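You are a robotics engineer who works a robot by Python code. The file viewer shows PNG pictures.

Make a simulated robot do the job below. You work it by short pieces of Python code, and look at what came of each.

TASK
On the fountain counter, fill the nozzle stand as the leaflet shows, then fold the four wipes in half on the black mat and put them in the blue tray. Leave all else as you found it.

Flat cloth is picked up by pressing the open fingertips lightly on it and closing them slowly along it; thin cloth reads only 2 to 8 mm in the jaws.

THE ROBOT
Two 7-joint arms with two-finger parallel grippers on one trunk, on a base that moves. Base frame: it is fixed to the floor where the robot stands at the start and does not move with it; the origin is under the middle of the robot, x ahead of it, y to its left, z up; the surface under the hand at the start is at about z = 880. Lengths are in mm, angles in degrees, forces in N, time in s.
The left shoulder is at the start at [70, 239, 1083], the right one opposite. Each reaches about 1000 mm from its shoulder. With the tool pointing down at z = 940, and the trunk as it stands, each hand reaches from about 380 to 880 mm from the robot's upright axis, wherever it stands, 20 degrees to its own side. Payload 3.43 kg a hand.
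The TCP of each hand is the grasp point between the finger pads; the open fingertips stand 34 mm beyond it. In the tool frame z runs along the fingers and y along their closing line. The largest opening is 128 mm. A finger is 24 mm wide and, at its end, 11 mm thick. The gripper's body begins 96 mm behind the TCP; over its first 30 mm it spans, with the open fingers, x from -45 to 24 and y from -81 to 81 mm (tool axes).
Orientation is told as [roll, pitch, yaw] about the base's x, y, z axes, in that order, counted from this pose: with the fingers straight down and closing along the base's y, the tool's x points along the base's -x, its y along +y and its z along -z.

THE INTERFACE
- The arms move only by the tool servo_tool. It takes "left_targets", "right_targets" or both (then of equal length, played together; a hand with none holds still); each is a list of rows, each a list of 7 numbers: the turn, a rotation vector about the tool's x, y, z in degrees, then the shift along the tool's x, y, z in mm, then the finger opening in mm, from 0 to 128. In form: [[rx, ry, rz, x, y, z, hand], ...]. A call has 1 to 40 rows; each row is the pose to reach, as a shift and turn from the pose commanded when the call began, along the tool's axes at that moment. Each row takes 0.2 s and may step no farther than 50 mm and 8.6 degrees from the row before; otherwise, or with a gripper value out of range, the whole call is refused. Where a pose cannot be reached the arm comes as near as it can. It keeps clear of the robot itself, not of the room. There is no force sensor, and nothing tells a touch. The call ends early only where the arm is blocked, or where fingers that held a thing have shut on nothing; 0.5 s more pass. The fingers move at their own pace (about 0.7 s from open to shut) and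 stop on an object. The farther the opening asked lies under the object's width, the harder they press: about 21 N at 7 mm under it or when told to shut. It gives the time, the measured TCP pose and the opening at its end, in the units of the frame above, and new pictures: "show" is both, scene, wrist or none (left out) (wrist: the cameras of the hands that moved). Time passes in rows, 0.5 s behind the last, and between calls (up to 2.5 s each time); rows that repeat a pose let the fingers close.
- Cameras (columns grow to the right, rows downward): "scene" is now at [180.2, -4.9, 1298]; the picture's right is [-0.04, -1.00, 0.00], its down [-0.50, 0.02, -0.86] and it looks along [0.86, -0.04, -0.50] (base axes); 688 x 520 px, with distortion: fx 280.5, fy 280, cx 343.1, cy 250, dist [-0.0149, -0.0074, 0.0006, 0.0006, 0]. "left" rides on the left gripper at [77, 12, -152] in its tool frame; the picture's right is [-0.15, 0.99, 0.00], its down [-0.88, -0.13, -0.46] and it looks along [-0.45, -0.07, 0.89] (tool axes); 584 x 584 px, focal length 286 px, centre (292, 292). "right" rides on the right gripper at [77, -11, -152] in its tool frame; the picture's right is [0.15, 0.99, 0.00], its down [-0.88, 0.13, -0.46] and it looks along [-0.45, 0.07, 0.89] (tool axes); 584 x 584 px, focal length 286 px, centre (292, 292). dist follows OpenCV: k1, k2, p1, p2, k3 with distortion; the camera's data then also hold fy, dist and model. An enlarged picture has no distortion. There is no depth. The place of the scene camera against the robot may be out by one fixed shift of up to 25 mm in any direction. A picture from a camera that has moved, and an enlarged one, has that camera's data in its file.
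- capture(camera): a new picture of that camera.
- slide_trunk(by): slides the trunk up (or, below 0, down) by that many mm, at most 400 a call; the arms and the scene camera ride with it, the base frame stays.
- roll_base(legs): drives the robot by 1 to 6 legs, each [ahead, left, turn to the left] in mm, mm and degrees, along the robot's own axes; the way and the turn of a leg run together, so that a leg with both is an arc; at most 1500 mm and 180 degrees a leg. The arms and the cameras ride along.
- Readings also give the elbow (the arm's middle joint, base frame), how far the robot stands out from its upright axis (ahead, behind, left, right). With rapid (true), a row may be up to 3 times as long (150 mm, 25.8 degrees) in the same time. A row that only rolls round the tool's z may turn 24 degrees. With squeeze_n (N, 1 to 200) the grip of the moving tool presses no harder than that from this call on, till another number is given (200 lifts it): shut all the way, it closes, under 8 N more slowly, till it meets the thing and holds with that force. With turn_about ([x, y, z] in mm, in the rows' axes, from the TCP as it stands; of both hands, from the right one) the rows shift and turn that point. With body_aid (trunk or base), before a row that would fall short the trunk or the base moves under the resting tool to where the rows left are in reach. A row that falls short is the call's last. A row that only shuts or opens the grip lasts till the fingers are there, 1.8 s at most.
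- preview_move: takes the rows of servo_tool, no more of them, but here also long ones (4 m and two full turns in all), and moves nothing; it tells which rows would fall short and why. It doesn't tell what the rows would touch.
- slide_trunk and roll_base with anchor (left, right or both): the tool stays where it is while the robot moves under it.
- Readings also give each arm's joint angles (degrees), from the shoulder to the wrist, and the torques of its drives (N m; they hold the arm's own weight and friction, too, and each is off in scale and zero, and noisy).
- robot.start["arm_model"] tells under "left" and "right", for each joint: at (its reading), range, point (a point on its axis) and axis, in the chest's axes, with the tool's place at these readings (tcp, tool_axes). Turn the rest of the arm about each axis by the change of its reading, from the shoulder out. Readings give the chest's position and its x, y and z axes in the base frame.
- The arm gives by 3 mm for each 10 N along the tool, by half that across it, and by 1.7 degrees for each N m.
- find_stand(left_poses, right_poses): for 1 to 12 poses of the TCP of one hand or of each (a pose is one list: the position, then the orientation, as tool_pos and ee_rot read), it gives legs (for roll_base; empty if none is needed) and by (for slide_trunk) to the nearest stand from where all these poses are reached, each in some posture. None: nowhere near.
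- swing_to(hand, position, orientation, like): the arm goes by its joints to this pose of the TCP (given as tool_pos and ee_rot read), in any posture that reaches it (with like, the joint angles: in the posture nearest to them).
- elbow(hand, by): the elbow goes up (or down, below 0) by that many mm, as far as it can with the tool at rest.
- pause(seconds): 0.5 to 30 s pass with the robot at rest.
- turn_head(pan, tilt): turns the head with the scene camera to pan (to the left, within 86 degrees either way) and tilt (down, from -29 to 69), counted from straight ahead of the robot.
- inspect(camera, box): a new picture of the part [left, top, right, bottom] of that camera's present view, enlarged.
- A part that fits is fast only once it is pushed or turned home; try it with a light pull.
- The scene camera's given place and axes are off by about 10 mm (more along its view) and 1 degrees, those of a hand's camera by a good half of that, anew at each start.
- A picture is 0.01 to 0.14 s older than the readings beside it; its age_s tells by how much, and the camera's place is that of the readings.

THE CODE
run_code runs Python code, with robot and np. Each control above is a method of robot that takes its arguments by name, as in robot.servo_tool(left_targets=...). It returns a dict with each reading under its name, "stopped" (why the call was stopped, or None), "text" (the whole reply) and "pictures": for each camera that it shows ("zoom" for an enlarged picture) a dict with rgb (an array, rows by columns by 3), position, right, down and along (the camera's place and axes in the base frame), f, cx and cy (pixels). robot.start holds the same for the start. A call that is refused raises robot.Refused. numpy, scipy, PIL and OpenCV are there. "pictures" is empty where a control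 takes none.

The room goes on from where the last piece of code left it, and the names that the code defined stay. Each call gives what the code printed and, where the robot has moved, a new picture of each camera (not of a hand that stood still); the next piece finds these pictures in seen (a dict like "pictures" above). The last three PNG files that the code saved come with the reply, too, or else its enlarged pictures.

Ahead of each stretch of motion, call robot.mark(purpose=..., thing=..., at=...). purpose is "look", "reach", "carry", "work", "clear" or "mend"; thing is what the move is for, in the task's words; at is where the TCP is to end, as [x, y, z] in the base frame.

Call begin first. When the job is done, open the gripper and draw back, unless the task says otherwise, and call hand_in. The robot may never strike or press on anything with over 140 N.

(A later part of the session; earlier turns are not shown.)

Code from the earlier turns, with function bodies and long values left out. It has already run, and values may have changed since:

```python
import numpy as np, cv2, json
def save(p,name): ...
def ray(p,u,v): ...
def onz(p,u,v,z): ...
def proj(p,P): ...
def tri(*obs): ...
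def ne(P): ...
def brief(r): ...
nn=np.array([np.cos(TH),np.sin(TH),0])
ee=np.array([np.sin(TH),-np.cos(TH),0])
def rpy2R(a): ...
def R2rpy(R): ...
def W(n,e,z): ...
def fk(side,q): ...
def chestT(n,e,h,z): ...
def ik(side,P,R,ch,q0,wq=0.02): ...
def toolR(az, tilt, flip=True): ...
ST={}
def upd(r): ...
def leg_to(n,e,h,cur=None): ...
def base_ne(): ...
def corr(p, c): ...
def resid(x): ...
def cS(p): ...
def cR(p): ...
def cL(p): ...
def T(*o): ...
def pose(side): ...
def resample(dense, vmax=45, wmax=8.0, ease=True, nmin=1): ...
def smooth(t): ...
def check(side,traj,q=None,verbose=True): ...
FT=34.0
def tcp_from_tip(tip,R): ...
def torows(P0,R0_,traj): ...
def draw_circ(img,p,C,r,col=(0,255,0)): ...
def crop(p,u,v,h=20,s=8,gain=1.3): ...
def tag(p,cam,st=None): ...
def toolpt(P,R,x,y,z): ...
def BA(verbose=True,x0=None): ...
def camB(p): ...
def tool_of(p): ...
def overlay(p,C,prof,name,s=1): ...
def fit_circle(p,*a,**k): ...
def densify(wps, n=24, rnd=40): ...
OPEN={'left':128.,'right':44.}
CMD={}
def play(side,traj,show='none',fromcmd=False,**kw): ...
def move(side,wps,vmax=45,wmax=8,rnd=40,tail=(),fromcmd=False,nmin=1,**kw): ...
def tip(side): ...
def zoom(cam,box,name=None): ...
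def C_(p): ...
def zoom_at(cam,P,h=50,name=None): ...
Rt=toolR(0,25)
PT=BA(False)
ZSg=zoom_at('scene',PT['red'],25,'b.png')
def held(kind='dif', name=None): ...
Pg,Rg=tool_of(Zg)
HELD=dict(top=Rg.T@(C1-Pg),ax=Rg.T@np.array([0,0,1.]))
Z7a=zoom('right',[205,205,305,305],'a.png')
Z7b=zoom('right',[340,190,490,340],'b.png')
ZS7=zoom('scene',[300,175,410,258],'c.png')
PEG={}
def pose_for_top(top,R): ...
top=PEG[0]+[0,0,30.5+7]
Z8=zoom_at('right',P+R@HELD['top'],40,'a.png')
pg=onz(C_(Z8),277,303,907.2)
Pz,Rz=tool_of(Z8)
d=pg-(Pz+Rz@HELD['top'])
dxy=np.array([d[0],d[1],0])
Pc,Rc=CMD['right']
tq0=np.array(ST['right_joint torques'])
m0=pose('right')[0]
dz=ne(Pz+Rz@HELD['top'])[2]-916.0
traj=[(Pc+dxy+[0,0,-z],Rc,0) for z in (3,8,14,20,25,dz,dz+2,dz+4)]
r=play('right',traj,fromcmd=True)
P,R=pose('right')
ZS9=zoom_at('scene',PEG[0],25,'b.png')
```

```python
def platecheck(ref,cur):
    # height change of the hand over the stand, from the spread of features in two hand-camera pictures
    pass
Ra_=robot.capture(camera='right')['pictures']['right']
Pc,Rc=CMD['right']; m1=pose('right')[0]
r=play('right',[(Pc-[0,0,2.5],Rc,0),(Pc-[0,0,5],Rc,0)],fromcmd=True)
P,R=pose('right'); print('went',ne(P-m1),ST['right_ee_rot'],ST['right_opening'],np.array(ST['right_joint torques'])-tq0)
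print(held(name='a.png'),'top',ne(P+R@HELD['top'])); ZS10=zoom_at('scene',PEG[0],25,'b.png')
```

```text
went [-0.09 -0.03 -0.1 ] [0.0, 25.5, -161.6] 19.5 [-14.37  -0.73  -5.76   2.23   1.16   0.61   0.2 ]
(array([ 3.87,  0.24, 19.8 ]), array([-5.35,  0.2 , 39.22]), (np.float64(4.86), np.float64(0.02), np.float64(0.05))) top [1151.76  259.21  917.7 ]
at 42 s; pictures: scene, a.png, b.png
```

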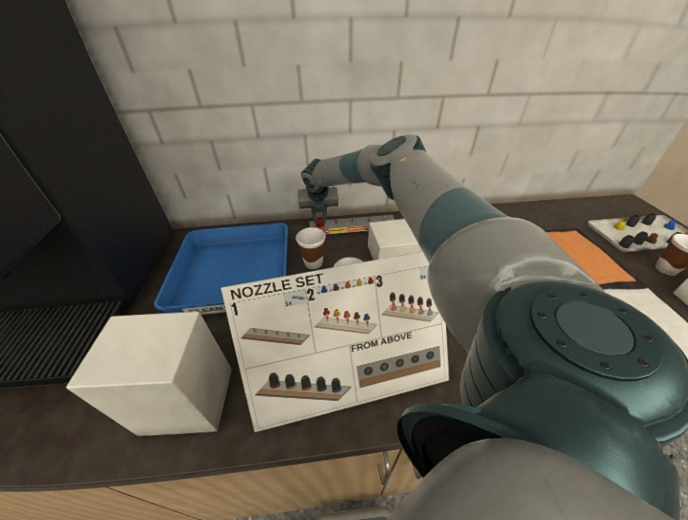

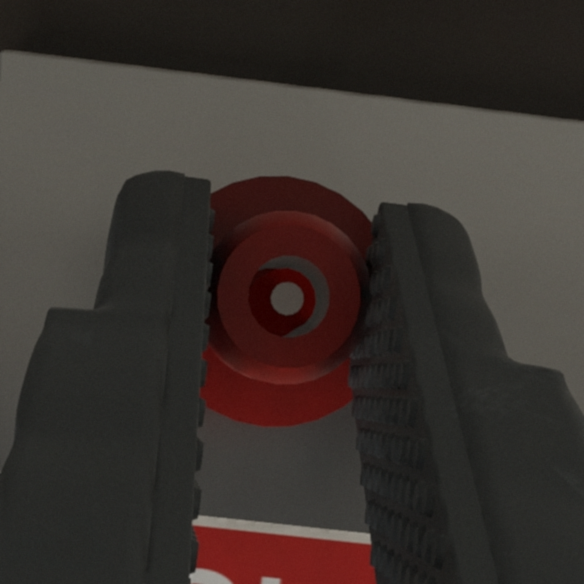

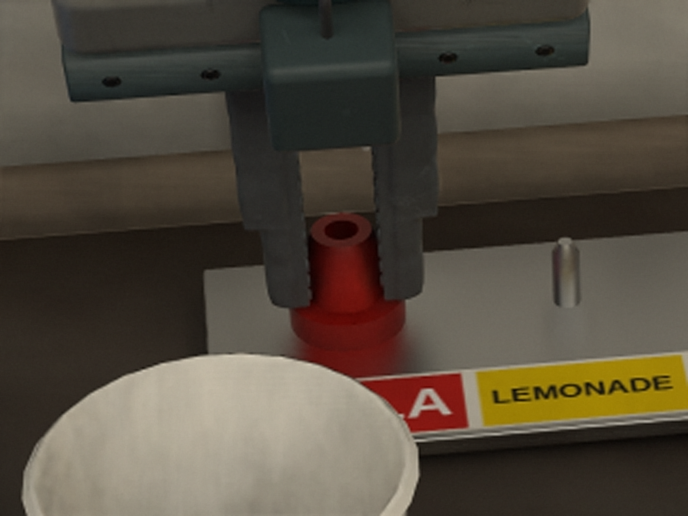

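```python
Pc,Rc=CMD['right']; m2=pose('right')[0]
r=play('right',[(Pc+[0,0,5],Rc,0),(Pc+[0,0,10],Rc,0),(Pc+[0,0,13],Rc,0)],fromcmd=True)
P,R=pose('right'); print('went',ne(P-m2),ST['right_ee_rot'],ST['right_opening'],np.array(ST['right_joint torques'])-tq0)
print(held(name='a.png'),'top',ne(P+R@HELD['top'])); ZS11=zoom_at('scene',PEG[0],25,'b.png')
```

```text
went [-0.    0.32  2.3 ] [0.2, 24.9, -161.4] 19.5 [ 0.72  1.83 -1.06  0.4  -0.08  0.08 -0.15]
(array([ 3.88,  0.23, 19.8 ]), array([-5.39,  0.19, 39.2 ]), (np.float64(4.85), np.float64(0.02), np.float64(0.05))) top [1151.59  259.55  919.87]
at 43 s; pictures: scene, a.png, b.png
```

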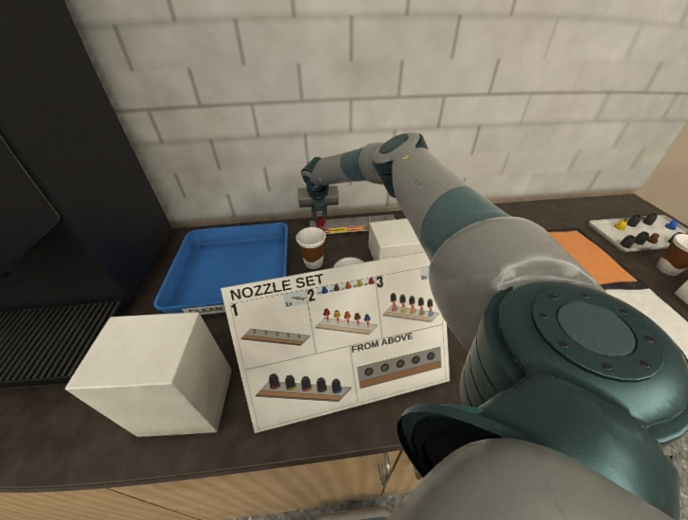

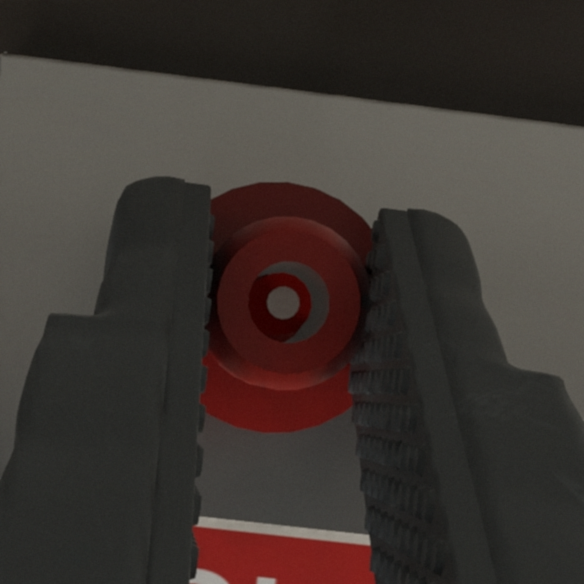

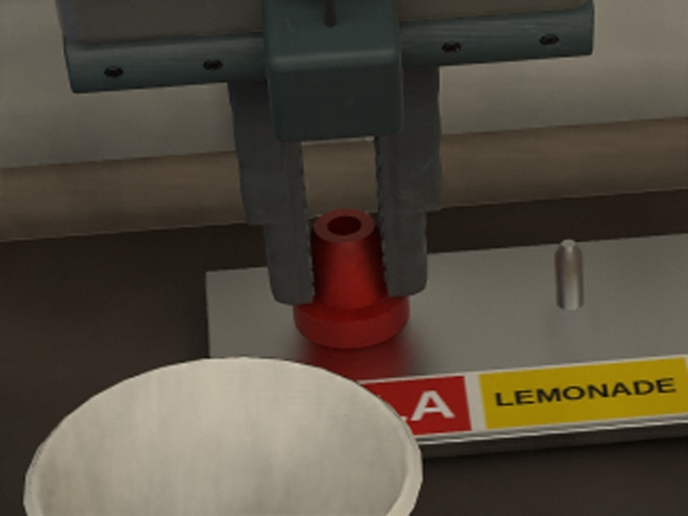

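```python
Pc,Rc=CMD['right']; seat=Pc-[0,0,2.3]-ee*0.3   # commanded pose at which the part just touches the plate
def rep(lbl):
    P,R=pose('right'); print(lbl,'cmd over seat',round(CMD['right'][0][2]-seat[2],2),'top',ne(P+R@HELD['top']),ST['right_opening'],np.array(ST['right_joint torques'])-tq0)
def zs(*z): return play('right',[(seat+[0,0,k],Rc,0) for k in z],fromcmd=True)
robot.mark(purpose='work',thing='red diffuser',at=list(seat))
zs(10,20,26,26,20,12,6,2.5,1); rep('before seat'); Za=zoom_at('scene',PEG[0],25,'a.png')
zs(-3,-8,-13,-15); rep('pressed'); Zb=zoom_at('scene',PEG[0],25,'b.png'); print(held())
zs(-10,-4,-1,1); rep('pull'); Zc=zoom_at('scene',PEG[0],25,'c.png'); print(held())
```

```text
before seat cmd over seat 1.0 top [1152.06  259.1   918.37] 19.5 [ 0.02  1.19 -0.83 -0.61 -0.09  0.03 -0.03]
pressed cmd over seat -15.0 top [1151.68  259.18  916.88] 19.8 [-19.96  -2.31  -6.09   3.26   1.88   0.72  -0.08]
(array([ 3.36, -0.46, 19.55]), array([-5.42,  0.27, 39.19]), (np.float64(3.92), np.float64(0.05), np.float64(0.1)))
pull cmd over seat 1.0 top [1151.65  259.99  919.57] 19.5 [ 1.    1.85 -2.07 -0.08 -0.18  0.11  0.12]
(array([ 3.94,  0.31, 19.83]), array([-5.44,  0.26, 39.18]), (np.float64(4.87), np.float64(0.03), np.float64(0.1)))
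at 48 s; pictures: scene, a.png, b.png, c.png
```

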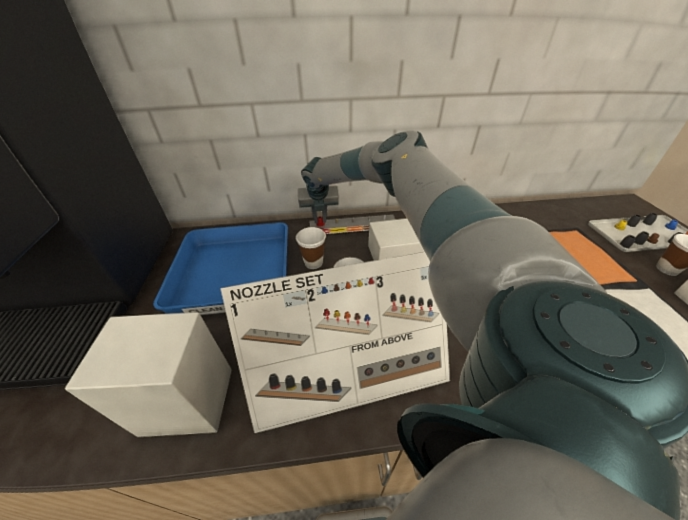

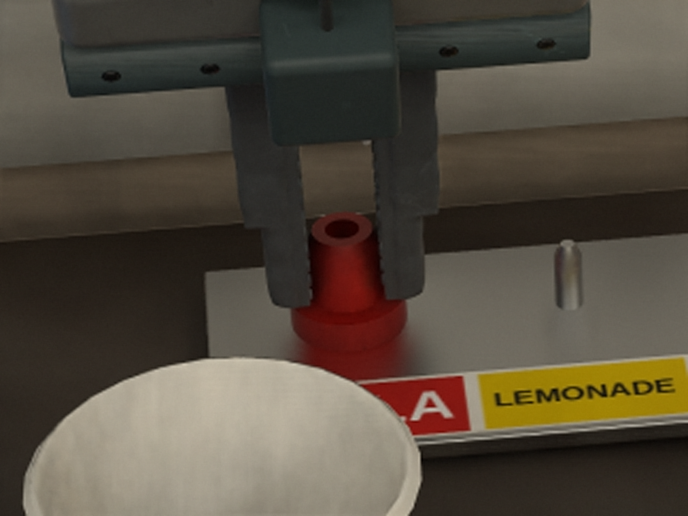

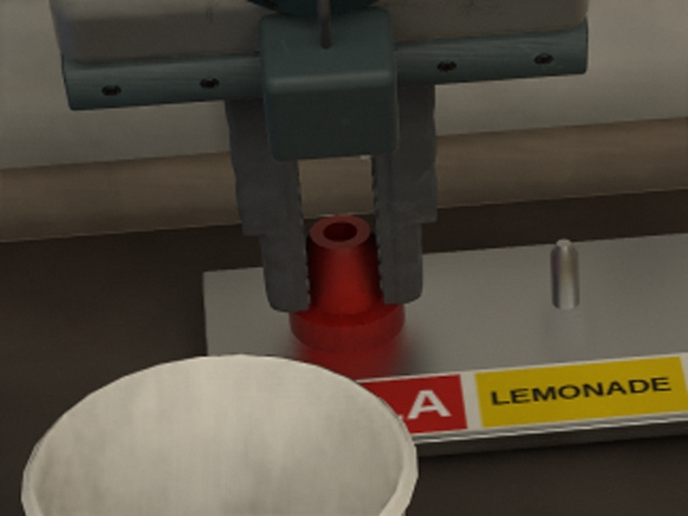

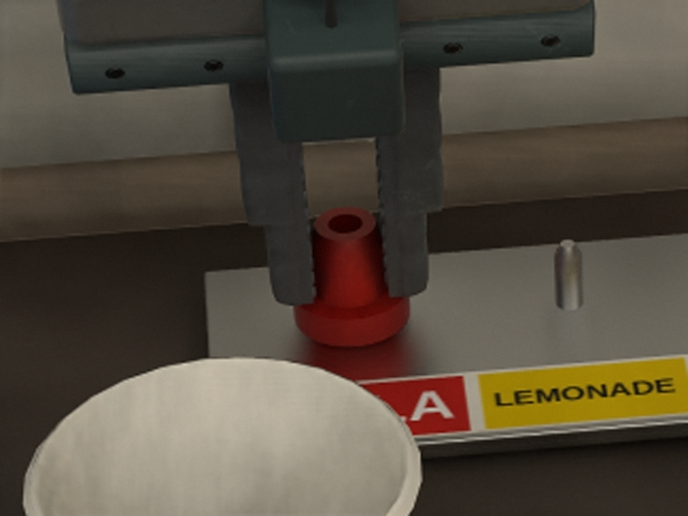

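```python
np.set_printoptions(precision=1)
PEG[0]=np.array([pg[0],pg[1],907.3])
def clear_up(op,R,pre=()):
    bn,be,_=base_ne(); Pc,Rc=CMD['right']
    tp=ne(Pc+Rc[:,2]*FT); end=tcp_from_tip(W(min(bn+1000,tp[0]),tp[1]+25,1010),R)
    Pc=pre[-1][0] if pre else Pc
    traj=list(pre)+[(Pc,Rc,op)]+resample(densify([(Pc,Rc,op),(Pc+[0,0,60],Rc,op),(end,R,op)],rnd=25),30,8)
    return play('right',traj,fromcmd=True)
r=zs(-1,-2.5)
robot.mark(purpose='clear',thing='red diffuser',at=list(tcp_from_tip(W(1127,283,1010),Rt)))
r=clear_up(36,Rt); print(ne(tip('right')))
zoom_at('scene',PEG[0]+ee*60,35,'a.png')
def go_base(e,n=115,h=45):
    r=upd(robot.roll_base(legs=[leg_to(n,e,h)])); print('base',base_ne(),'tip',ne(tip('right')),r['stopped']); return r
n_,e_,z_=ne(PT['yellow'])
robot.mark(purpose='reach',thing='yellow diffuser',at=list(tcp_from_tip(W(n_+4,e_,898.7),Rt)))
go_base(e_-300)
Zy=zoom_at('scene',PT['yellow'],30,'b.png'); print(proj(C_(Zy),PT['yellow']))
```

```text
[1126.5  284.8 1010.5]
base [ 136.3 1078.6   45.9] tip [1134.3 1043.3 1010.2] None
[[339.8 257.3]]
at 55 s; pictures: scene, right, left, a.png, b.png
```

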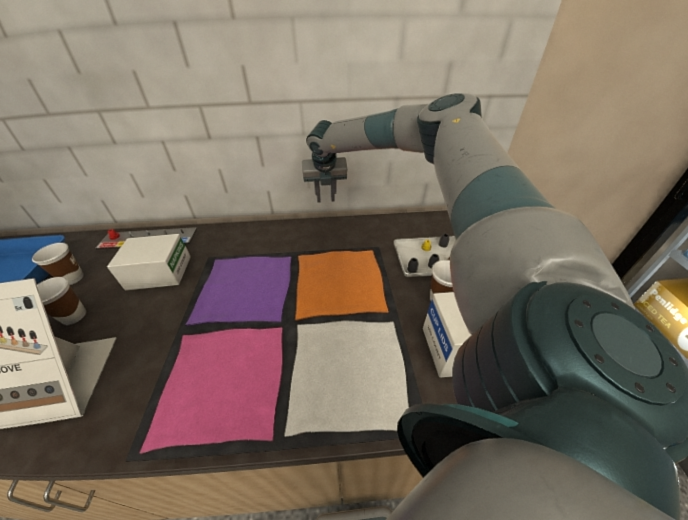

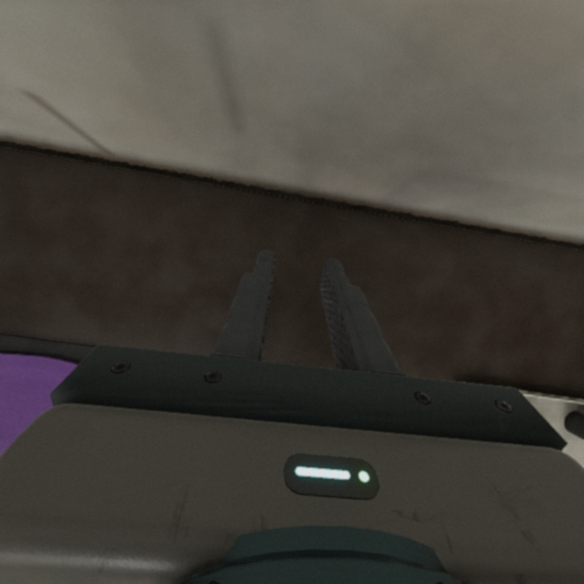

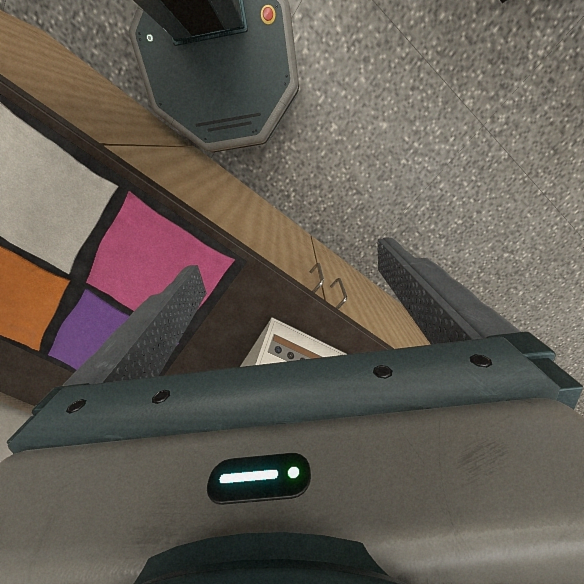

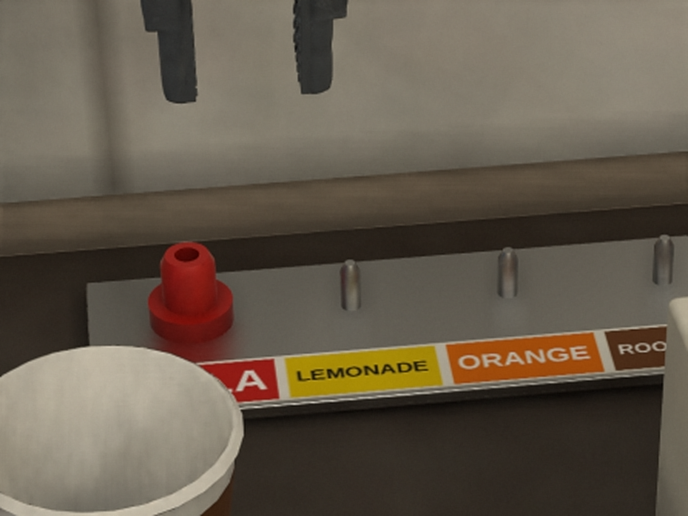

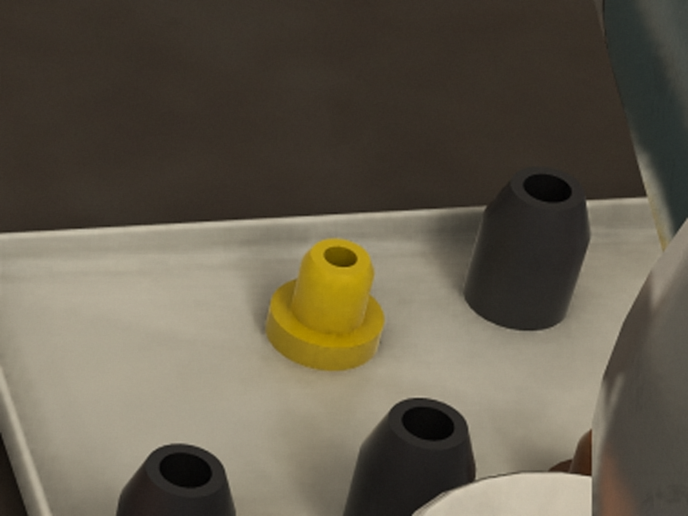

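```python
def reach_dif(k,R,op=36):
    n_,e_,z_=ne(PT[k])
    r=move('right',[(tcp_from_tip(W(n_+4,e_,975),R),R,op),(tcp_from_tip(W(n_+4,e_,925),R),R,op)],vmax=42,rnd=30)
    z=zoom_at('right',PT[k],50)
    C1,r1,q1=fit_circle(C_(z),PT[k],4.78,band=1.2); C2,r2,q2=fit_circle(C_(z),PT[k]-[0,0,21.5],16.4,band=2,arc=[(-60,60),(120,240)])
    P,Rr=tool_of(z); t=ne(P+Rr[:,2]*FT)
    print('tip',t,'top',ne(C1),round(r1,2),round(q1,2),'flange',ne(C2),round(r2,2),round(q2,2),'elbow',ne(np.array(ST['right_elbow'])))
    return z,C2,t
def grab_dif(k,C2,t):
    Pc,Rc=CMD['right']; c=ne(C2); d=W(c[0]+4-t[0],c[1]-t[1],898.7-t[2])
    traj=[(Pc+d*f,Rc,OPEN['right']) for f in(.45,.85,1,1)]+[(Pc+d,Rc,0)]
    r=play('right',traj,fromcmd=True); print('grip',ST['right_opening'],ne(tip('right')))
    HELD['top']=np.array([3.8,0.2,19.8]); a,b,q=held(); print(a,b,q); return a,b,q
z,C2,t=reach_dif('yellow',Rt); save(z,'a.png')
```

```text
tip [ 994.9 1373.5  923.6] top [ 991.9 1375.3  913.4] 4.77 0.02 flange [ 991.8 1375.2  891.9] 16.46 0.03 elbow [ 603.9 1544.3 1271. ]
at 59 s; pictures: scene, right, a.png
```

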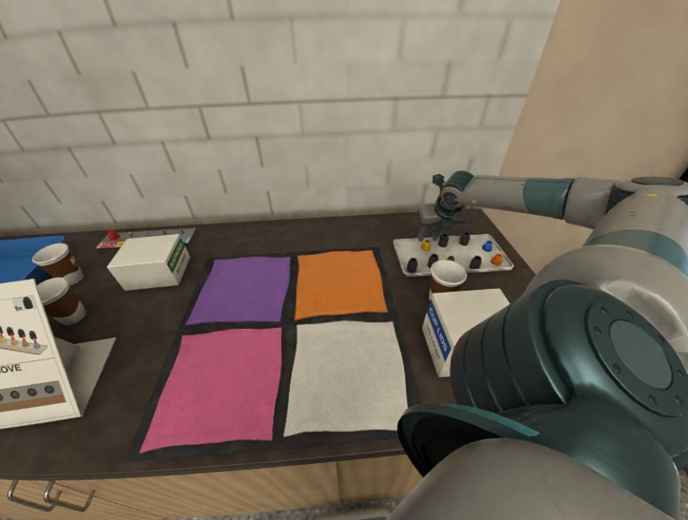

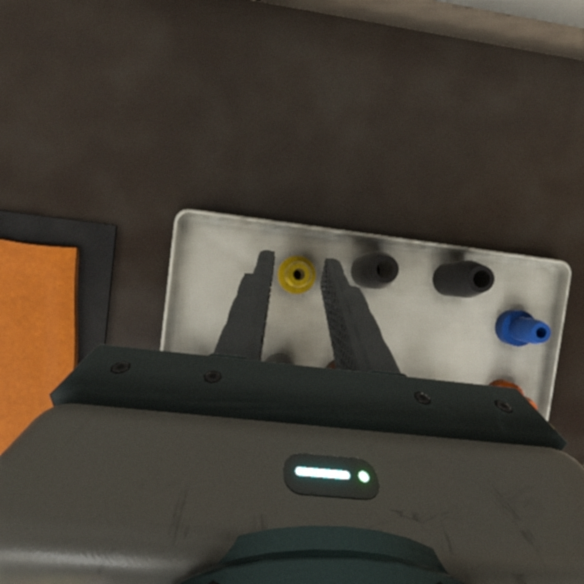

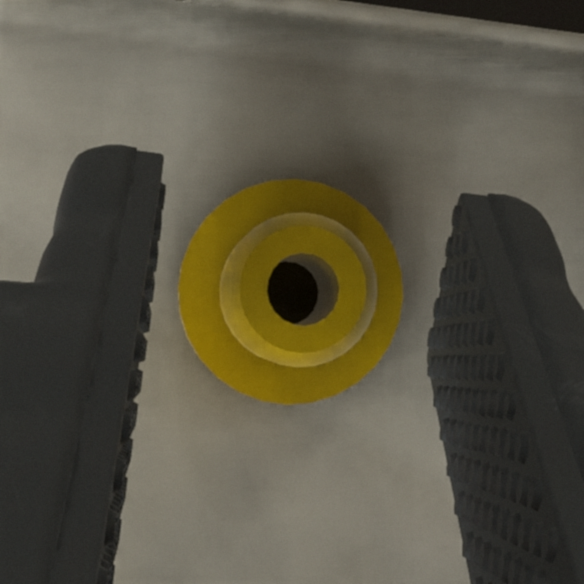

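```python
np.set_printoptions(precision=2)
a,b,q=grab_dif('yellow',C2,t); HELD['top']=a
assert 18<ST['right_opening']<22
def carry(thing,peg,R,zt=1015,nb=103):
    robot.mark(purpose='carry',thing=thing,at=list(tcp_from_tip(PEG[peg]+nn*4-[0,0,4],R)))
    bn,be,bh=base_ne(); t=ne(tip('right'))
    r=move('right',[(tcp_from_tip(W(t[0]+8,t[1],985),R),R,None),(tcp_from_tip(W(bn+1005,be+20,zt),R),R,None)],vmax=42,rnd=45)
    el=ne(np.array(ST['right_elbow'])); print('elbow',el,ST['right_opening'])
    assert el[2]>1290 and ST['right_opening']>15
    go_base(ne(PEG[peg])[1]-25,n=nb)
carry('yellow diffuser',1,Rt)
```

```text
grip 19.8 [ 997.18 1375.33  899.16]
[ 2.33  0.22 19.12] [-6.74  0.15 38.61] (np.float64(4.81), np.float64(0.02), np.float64(0.05))
elbow [ 769.72 1312.04 1337.  ] 19.8
base [100.22 294.44  45.6 ] tip [1105.55  316.79 1015.59] None
at 68 s; pictures: scene, right, left, 126_zoom.png
```

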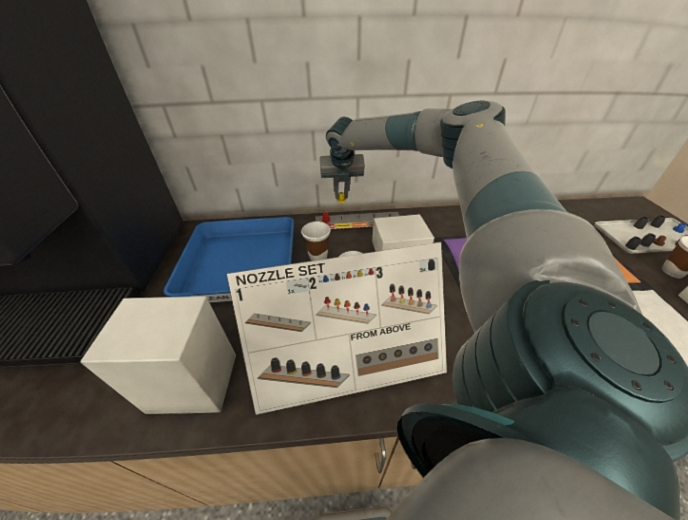

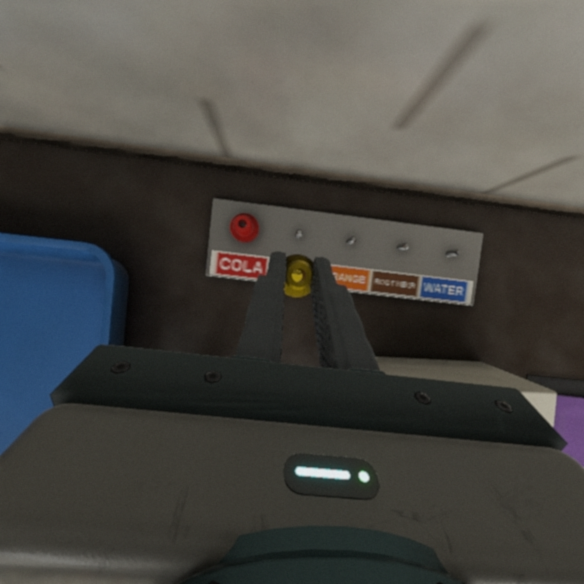

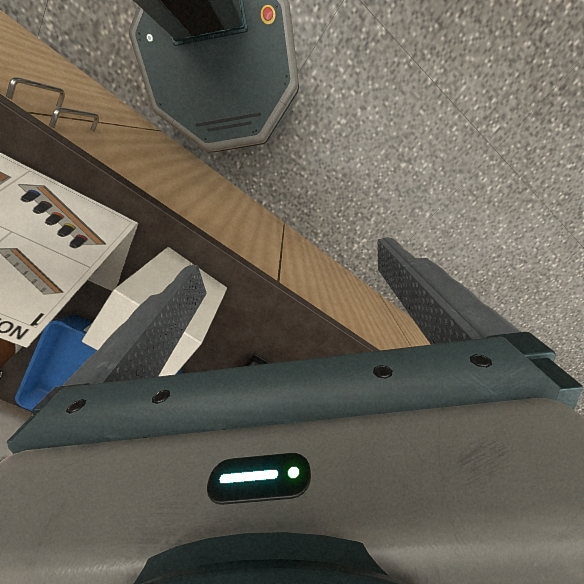

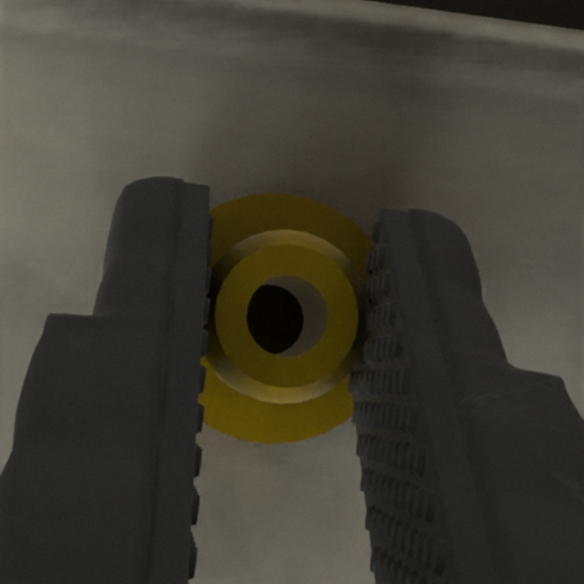

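```python
def hover_dif(i,R,name='a.png'):
    top=PEG[i]+[0,0,30.5+6]
    q=check('right',[(pose_for_top(PEG[i]+[0,0,6],R),R,0)],verbose=False); print('J at seat',q)
    assert q[3]>14
    r=move('right',[(pose_for_top(top+[0,0,35],R),R,None),(pose_for_top(top,R),R,None)],vmax=28)
    P,Rr=pose('right'); z=zoom_at('right',P+Rr@HELD['top'],40,name)
    Pz,Rz=tool_of(z); C1,r1,q1=fit_circle(C_(z),Pz+Rz@HELD['top'],4.82,band=1.0)
    pg,r2,q2=fit_circle(C_(z),PEG[i],1.9,band=1.3,fixr=True)
    print('top',ne(C1),round(r1,2),round(q1,2),'peg',ne(pg),round(q2,2),proj(C_(z),pg),'off',ne(pg-C1),'elbow',ne(np.array(ST['right_elbow'])),'read top',ne(P+Rr@HELD['top']))
    return z,pg-C1
z,d=hover_dif(1,Rt)
```

```text
J at seat [  79.61   53.26 -108.56   38.05  -87.73   47.46   36.56]
top [1149.41  321.73  944.22] 4.85 0.02 peg [1151.03  321.83  907.3 ] 0.06 [[270.03 291.67]] off [  1.61   0.1  -36.92] elbow [ 745.6   461.94 1282.  ] read top [1150.54  321.67  944.46]
at 71 s; pictures: scene, right, a.png
```

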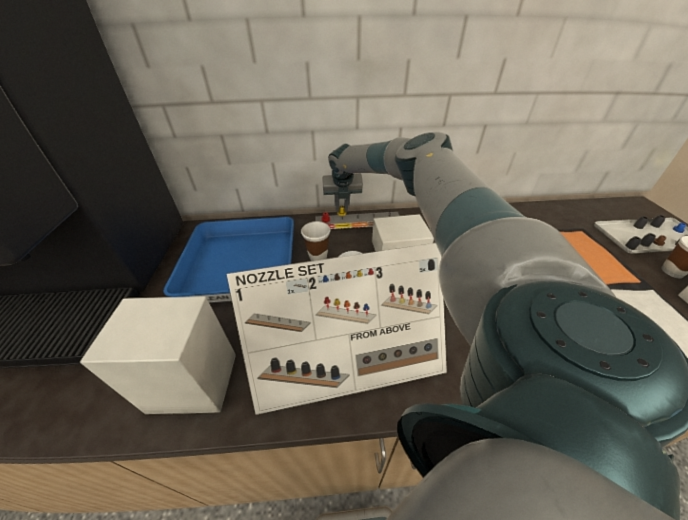

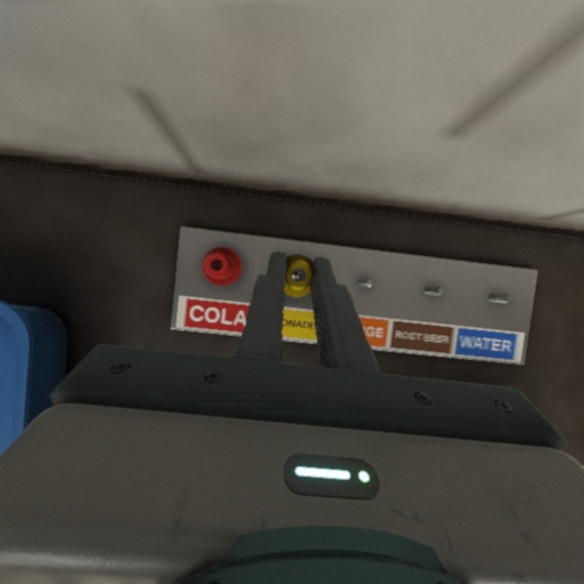

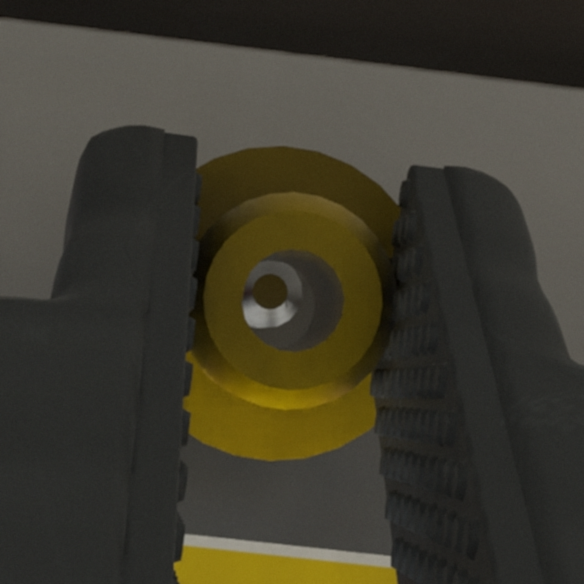

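```python
def seat_part(thing,d,gap,press=6):
    # d: offset to the peg; gap: way down to the seat
    Pc,Rc=CMD['right']; dxy=np.array([d[0],d[1],0]); m0=pose('right')[0]; tq=np.array(ST['right_joint torques'])
    robot.mark(purpose='work',thing=thing,at=list(Pc+dxy-[0,0,gap]))
    zs_=[2.5]+list(np.arange(8,gap-3,7.0))+[gap-1,gap+press*.5,gap+press]
    r=play('right',[(Pc+dxy-[0,0,z],Rc,0) for z in zs_],fromcmd=True)
    went=ne(pose('right')[0]-m0); print('went',went,'gap',round(gap,1),'open',ST['right_opening'],'dtq',np.array(ST['right_joint torques'])-tq)
    return Pc+dxy-[0,0,gap+1],went
def let_go(thing,seatP,op,R):
    robot.mark(purpose='clear',thing=thing,at=list(seatP+[0,0,110]))
    return clear_up(op,R,pre=[(seatP,CMD['right'][1],0)])
gap=-d[2]-10.3
sp,went=seat_part('yellow diffuser',d,gap)
zoom_at('scene',PEG[1],25,'a.png')
assert abs(-went[2]-gap)<2.5
let_go('yellow diffuser',sp,36,Rt); zoom_at('scene',PEG[1],35,'b.png')
def fetch(k,thing,nb=90):
    n_,e_,z_=ne(PT[k]); robot.mark(purpose='reach',thing=thing,at=list(tcp_from_tip(W(n_+4,e_,899),Rt)))
    go_base(e_-320,n=nb)
fetch('orange','orange diffuser')
z,C2,t=reach_dif('orange',Rt); save(z,'c.png')
```

```text
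went [  1.74   0.48 -26.9 ] gap 26.6 open 19.8 dtq [-10.17  -0.66  -2.44   1.81   1.01   0.5   -0.11]
base [  97.51 1257.8    45.2 ] tip [1097.15 1322.6  1010.29] None
tip [ 906.69 1580.14  923.77] top [ 902.88 1580.08  913.05] 4.8 0.02 flange [ 902.83 1579.97  891.55] 16.5 0.03 elbow [ 520.52 1754.67 1276.  ]
at 84 s; pictures: scene, right, left, a.png, b.png, c.png
```

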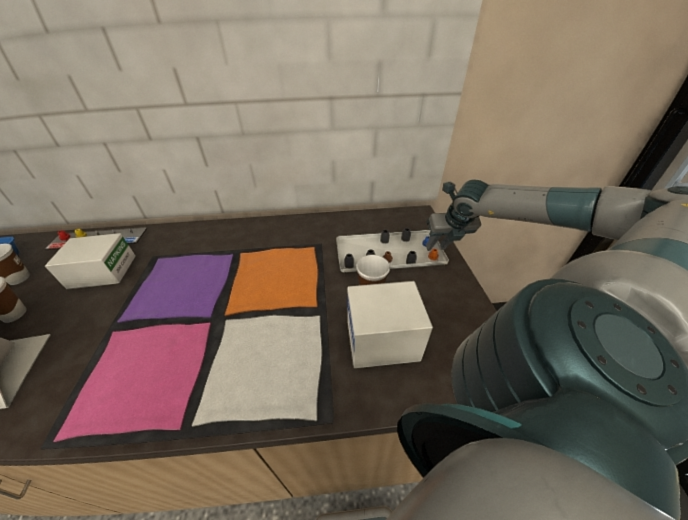

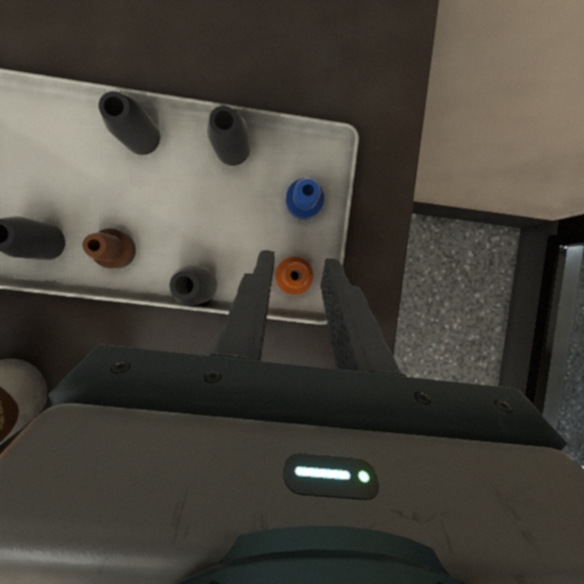

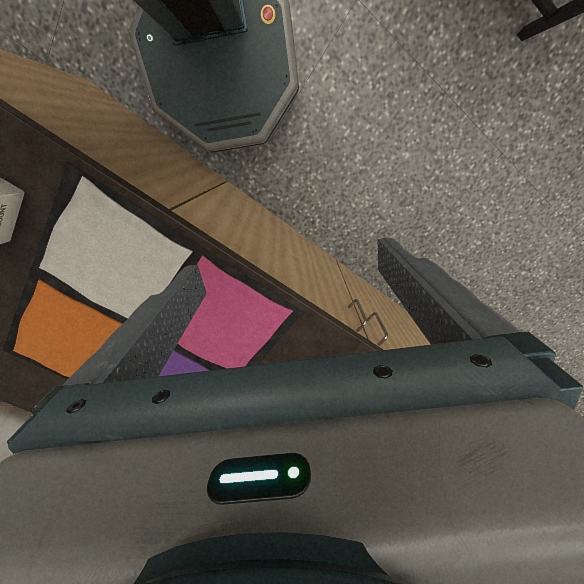

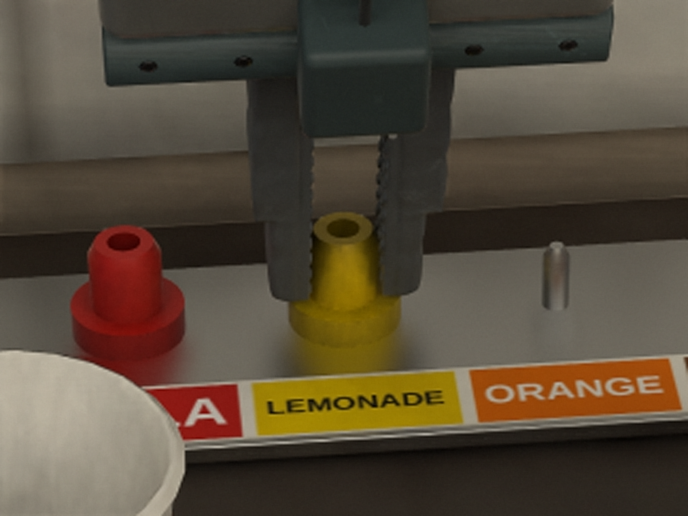

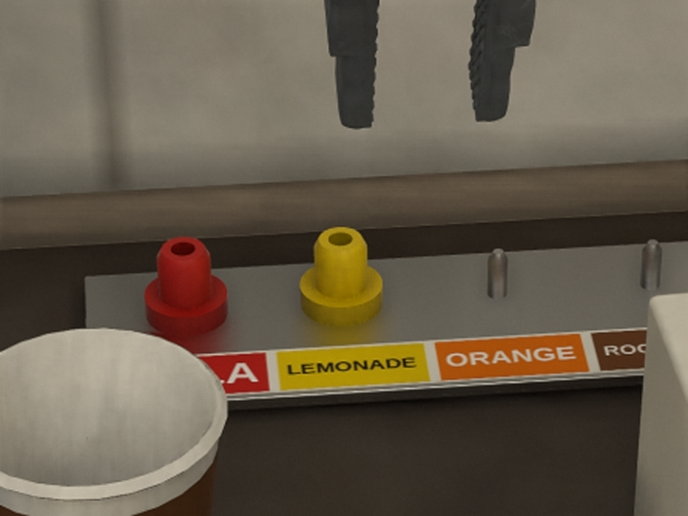

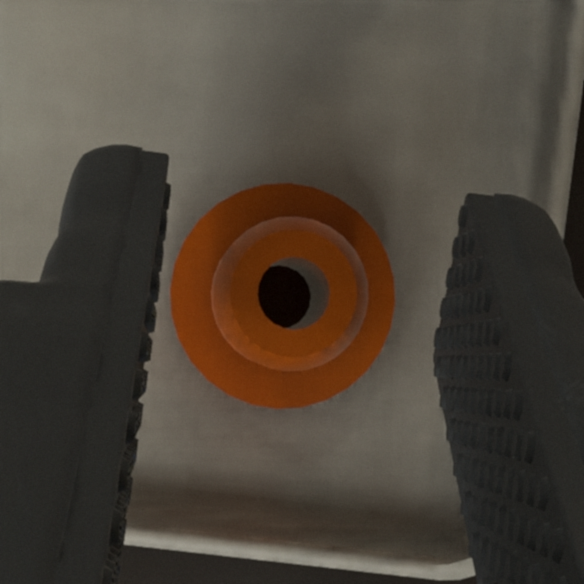

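```python
a,b,q=grab_dif('orange',C2,t); HELD['top']=a
assert 18<ST['right_opening']<22 and q[1]<.1
carry('orange diffuser',2,Rt)
z,d=hover_dif(2,Rt)
```

```text
grip 19.8 [ 907.38 1580.29  899.14]
[ 2.6   0.2  19.24] [-6.55  0.09 38.69] (np.float64(4.83), np.float64(0.03), np.float64(0.05))
elbow [ 730.93 1493.13 1335.  ] 19.8
base [100.27 365.79  44.7 ] tip [1104.3   378.54 1014.59] None
J at seat [  79.02   51.67 -106.76   37.    -89.03   48.25   36.69]
top [1149.74  382.48  944.09] 4.83 0.02 peg [1151.66  383.72  907.3 ] 0.07 [[281.41 294.63]] off [  1.92   1.24 -36.79] elbow [ 746.37  525.51 1278.  ] read top [1150.79  382.45  944.24]
at 96 s; pictures: scene, right, left, a.png
```

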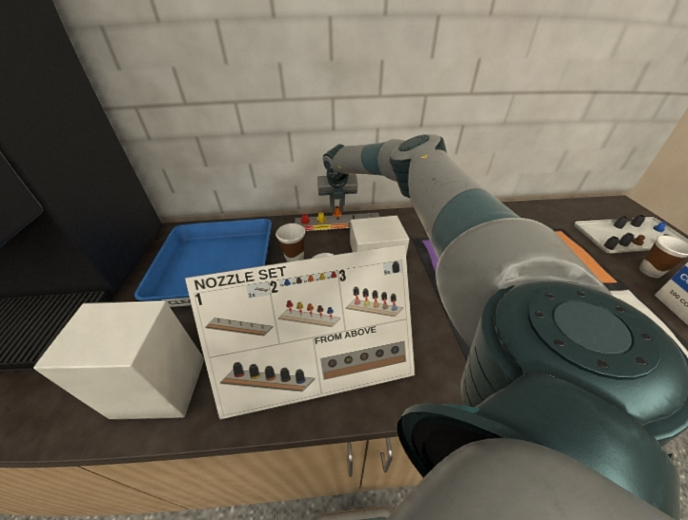

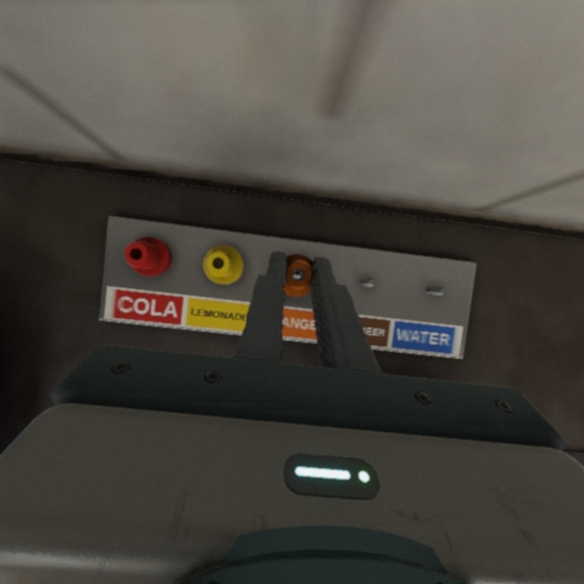

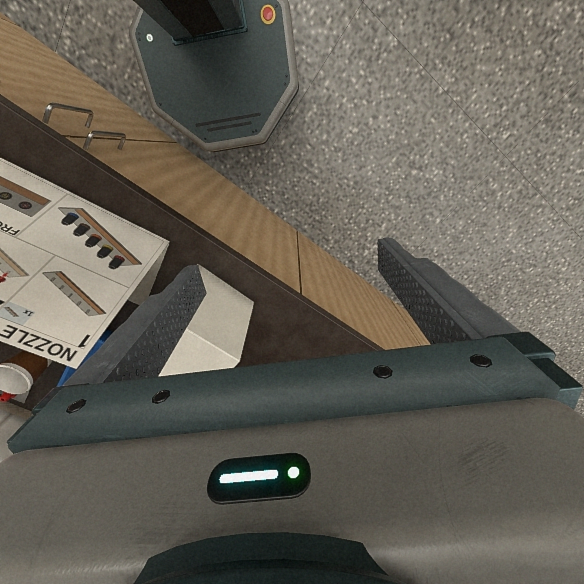

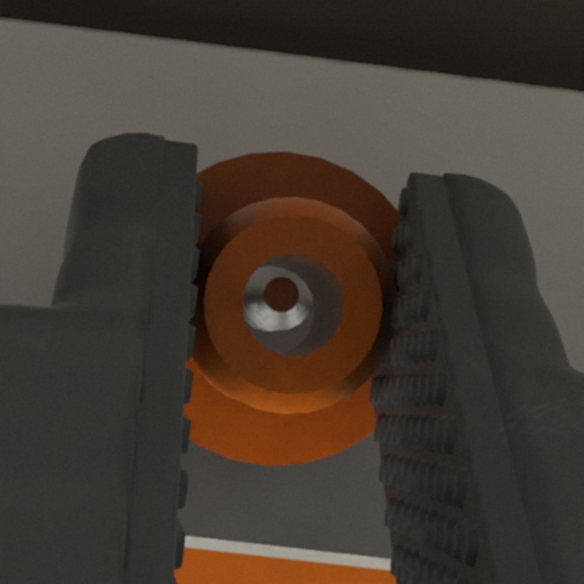

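```python
gap=-d[2]-10.3
sp,went=seat_part('orange diffuser',d,gap)
assert abs(-went[2]-gap)<2.5
let_go('orange diffuser',sp,36,Rt); zoom_at('scene',PEG[1],35,'a.png')
Zcup=zoom('scene',[620,210,688,290],'b.png')
fetch('brown','brown diffuser')
Zcup2=zoom_at('scene',W(800,1347,960),50,'c.png')
```

```text
went [  2.24   1.49 -26.2 ] gap 26.5 open 19.8 dtq [-8.45 -0.9  -2.15  0.01  0.74  0.39 -0.11]
base [  94.32 1100.78   45.1 ] tip [1091.77 1145.89 1010.21] None
at 104 s; pictures: scene, right, left, a.png, b.png, c.png
```

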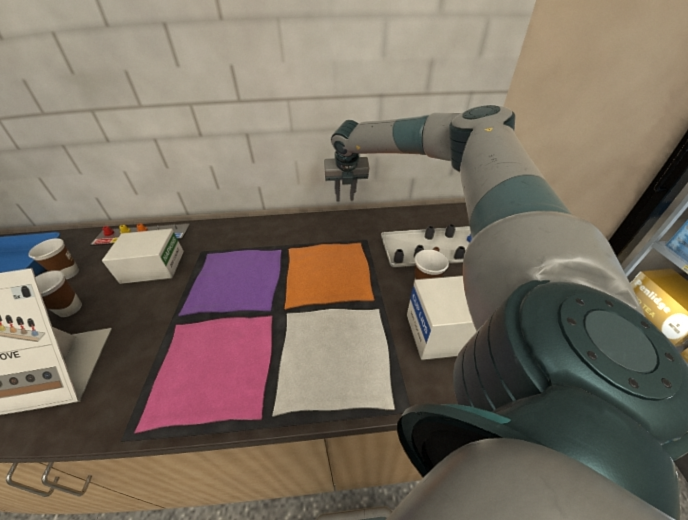

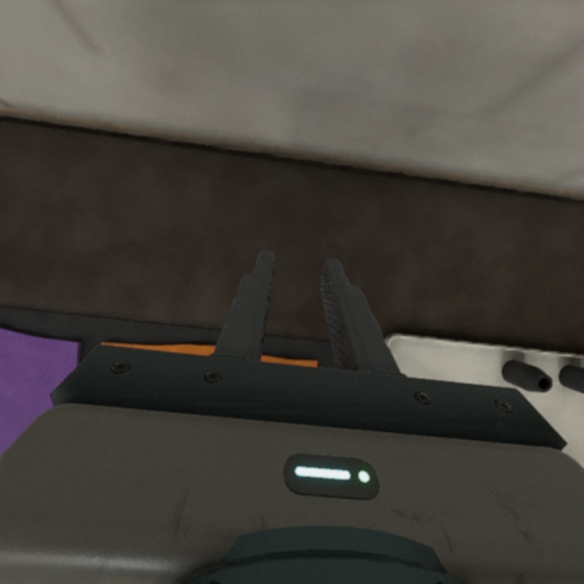

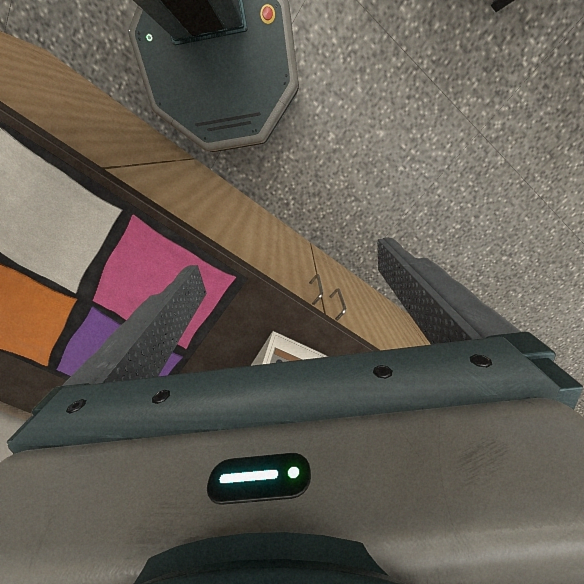

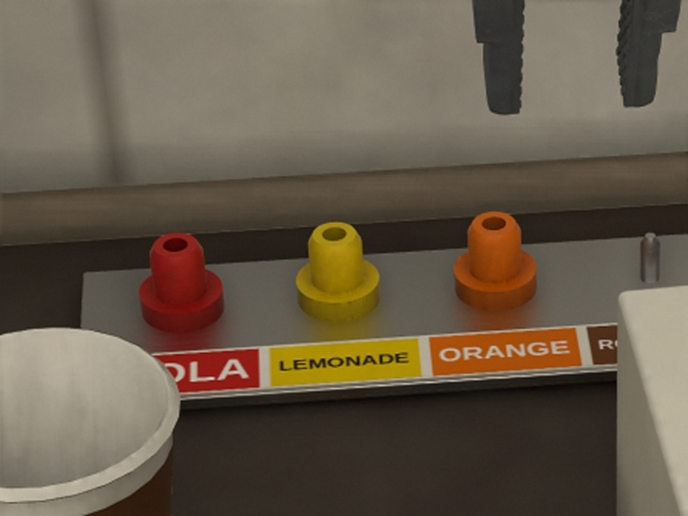

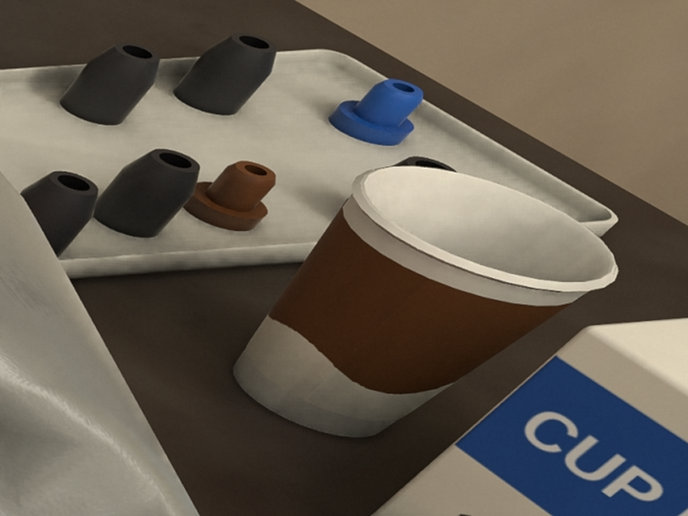

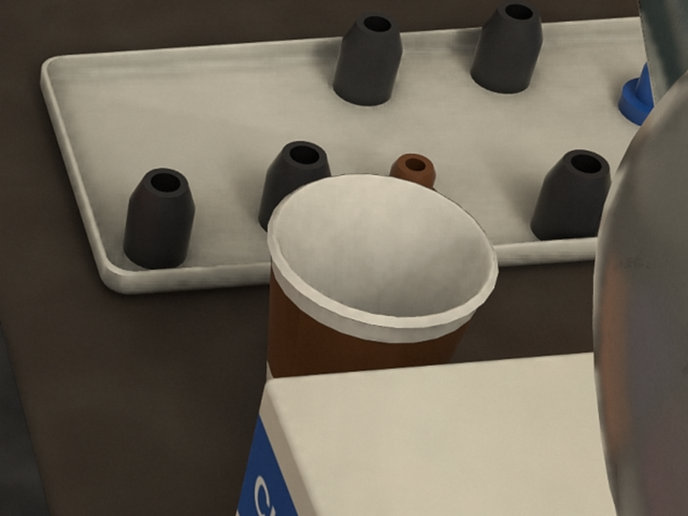

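```python
np.set_printoptions(precision=1)
X,res=tri((C_(Zcup),486,228),(C_(Zcup2),382,250)); print('cup',ne(X),res,fit_circle(C_(Zcup2),X,43,band=4)[1:]); CUP=X
print('lids',T((C_(Zcup),590,326),(C_(Zcup2),268,379)))
def intool(p,P,R):
    q=dict(C_(p)); q['position']=R.T@(q['position']-P)
    for k in('right','down','along'): q[k]=R.T@q[k]
    return q
A=intool(ZSg,Pg,Rg); P9=W(1151.74,259.25,917.71)-Rt@np.array([3.79,.18,19.76]); B=intool(ZS9,P9,Rt)
print('box LL',tri((A,497,229),(B,276,152)),'box LR',tri((A,627,217),(B,398,146)),'box UL',tri((A,556,160),(B,270,66)),'rail',tri((A,240,165),(B,75,103)))
```

```text
cup [ 771.8 1349.1  990.6] [0.1 0.1] (np.float64(44.54077428414898), np.float64(0.11566119616955461))
lids (array([ 682.9, 1272.6, 1019.4]), array([0.2, 0.2]))
box LL (array([ -44.5,  -16.5, -102.4]), array([1.3, 1.3])) box LR (array([-41.9,  13.5, -97.3]), array([1.6, 1.6])) box UL (array([ -43.9,  -16.3, -137. ]), array([0., 0.])) rail (array([-24.1, -64.8, -98.2]), array([0.9, 0.9]))
at 104 s; pictures: none, as the robot has not moved
```

```python
np.set_printoptions(precision=2)
z,C2,t=reach_dif('brown',Rt); save(z,'a.png')
```

```text
tip [ 910.99 1423.72  925.63] top [ 908.62 1424.58  912.75] 5.34 0.36 flange [ 906.54 1427.08  891.25] 16.53 0.03 elbow [ 520.67 1591.18 1281.  ]
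at 107 s; pictures: scene, right, a.png
```

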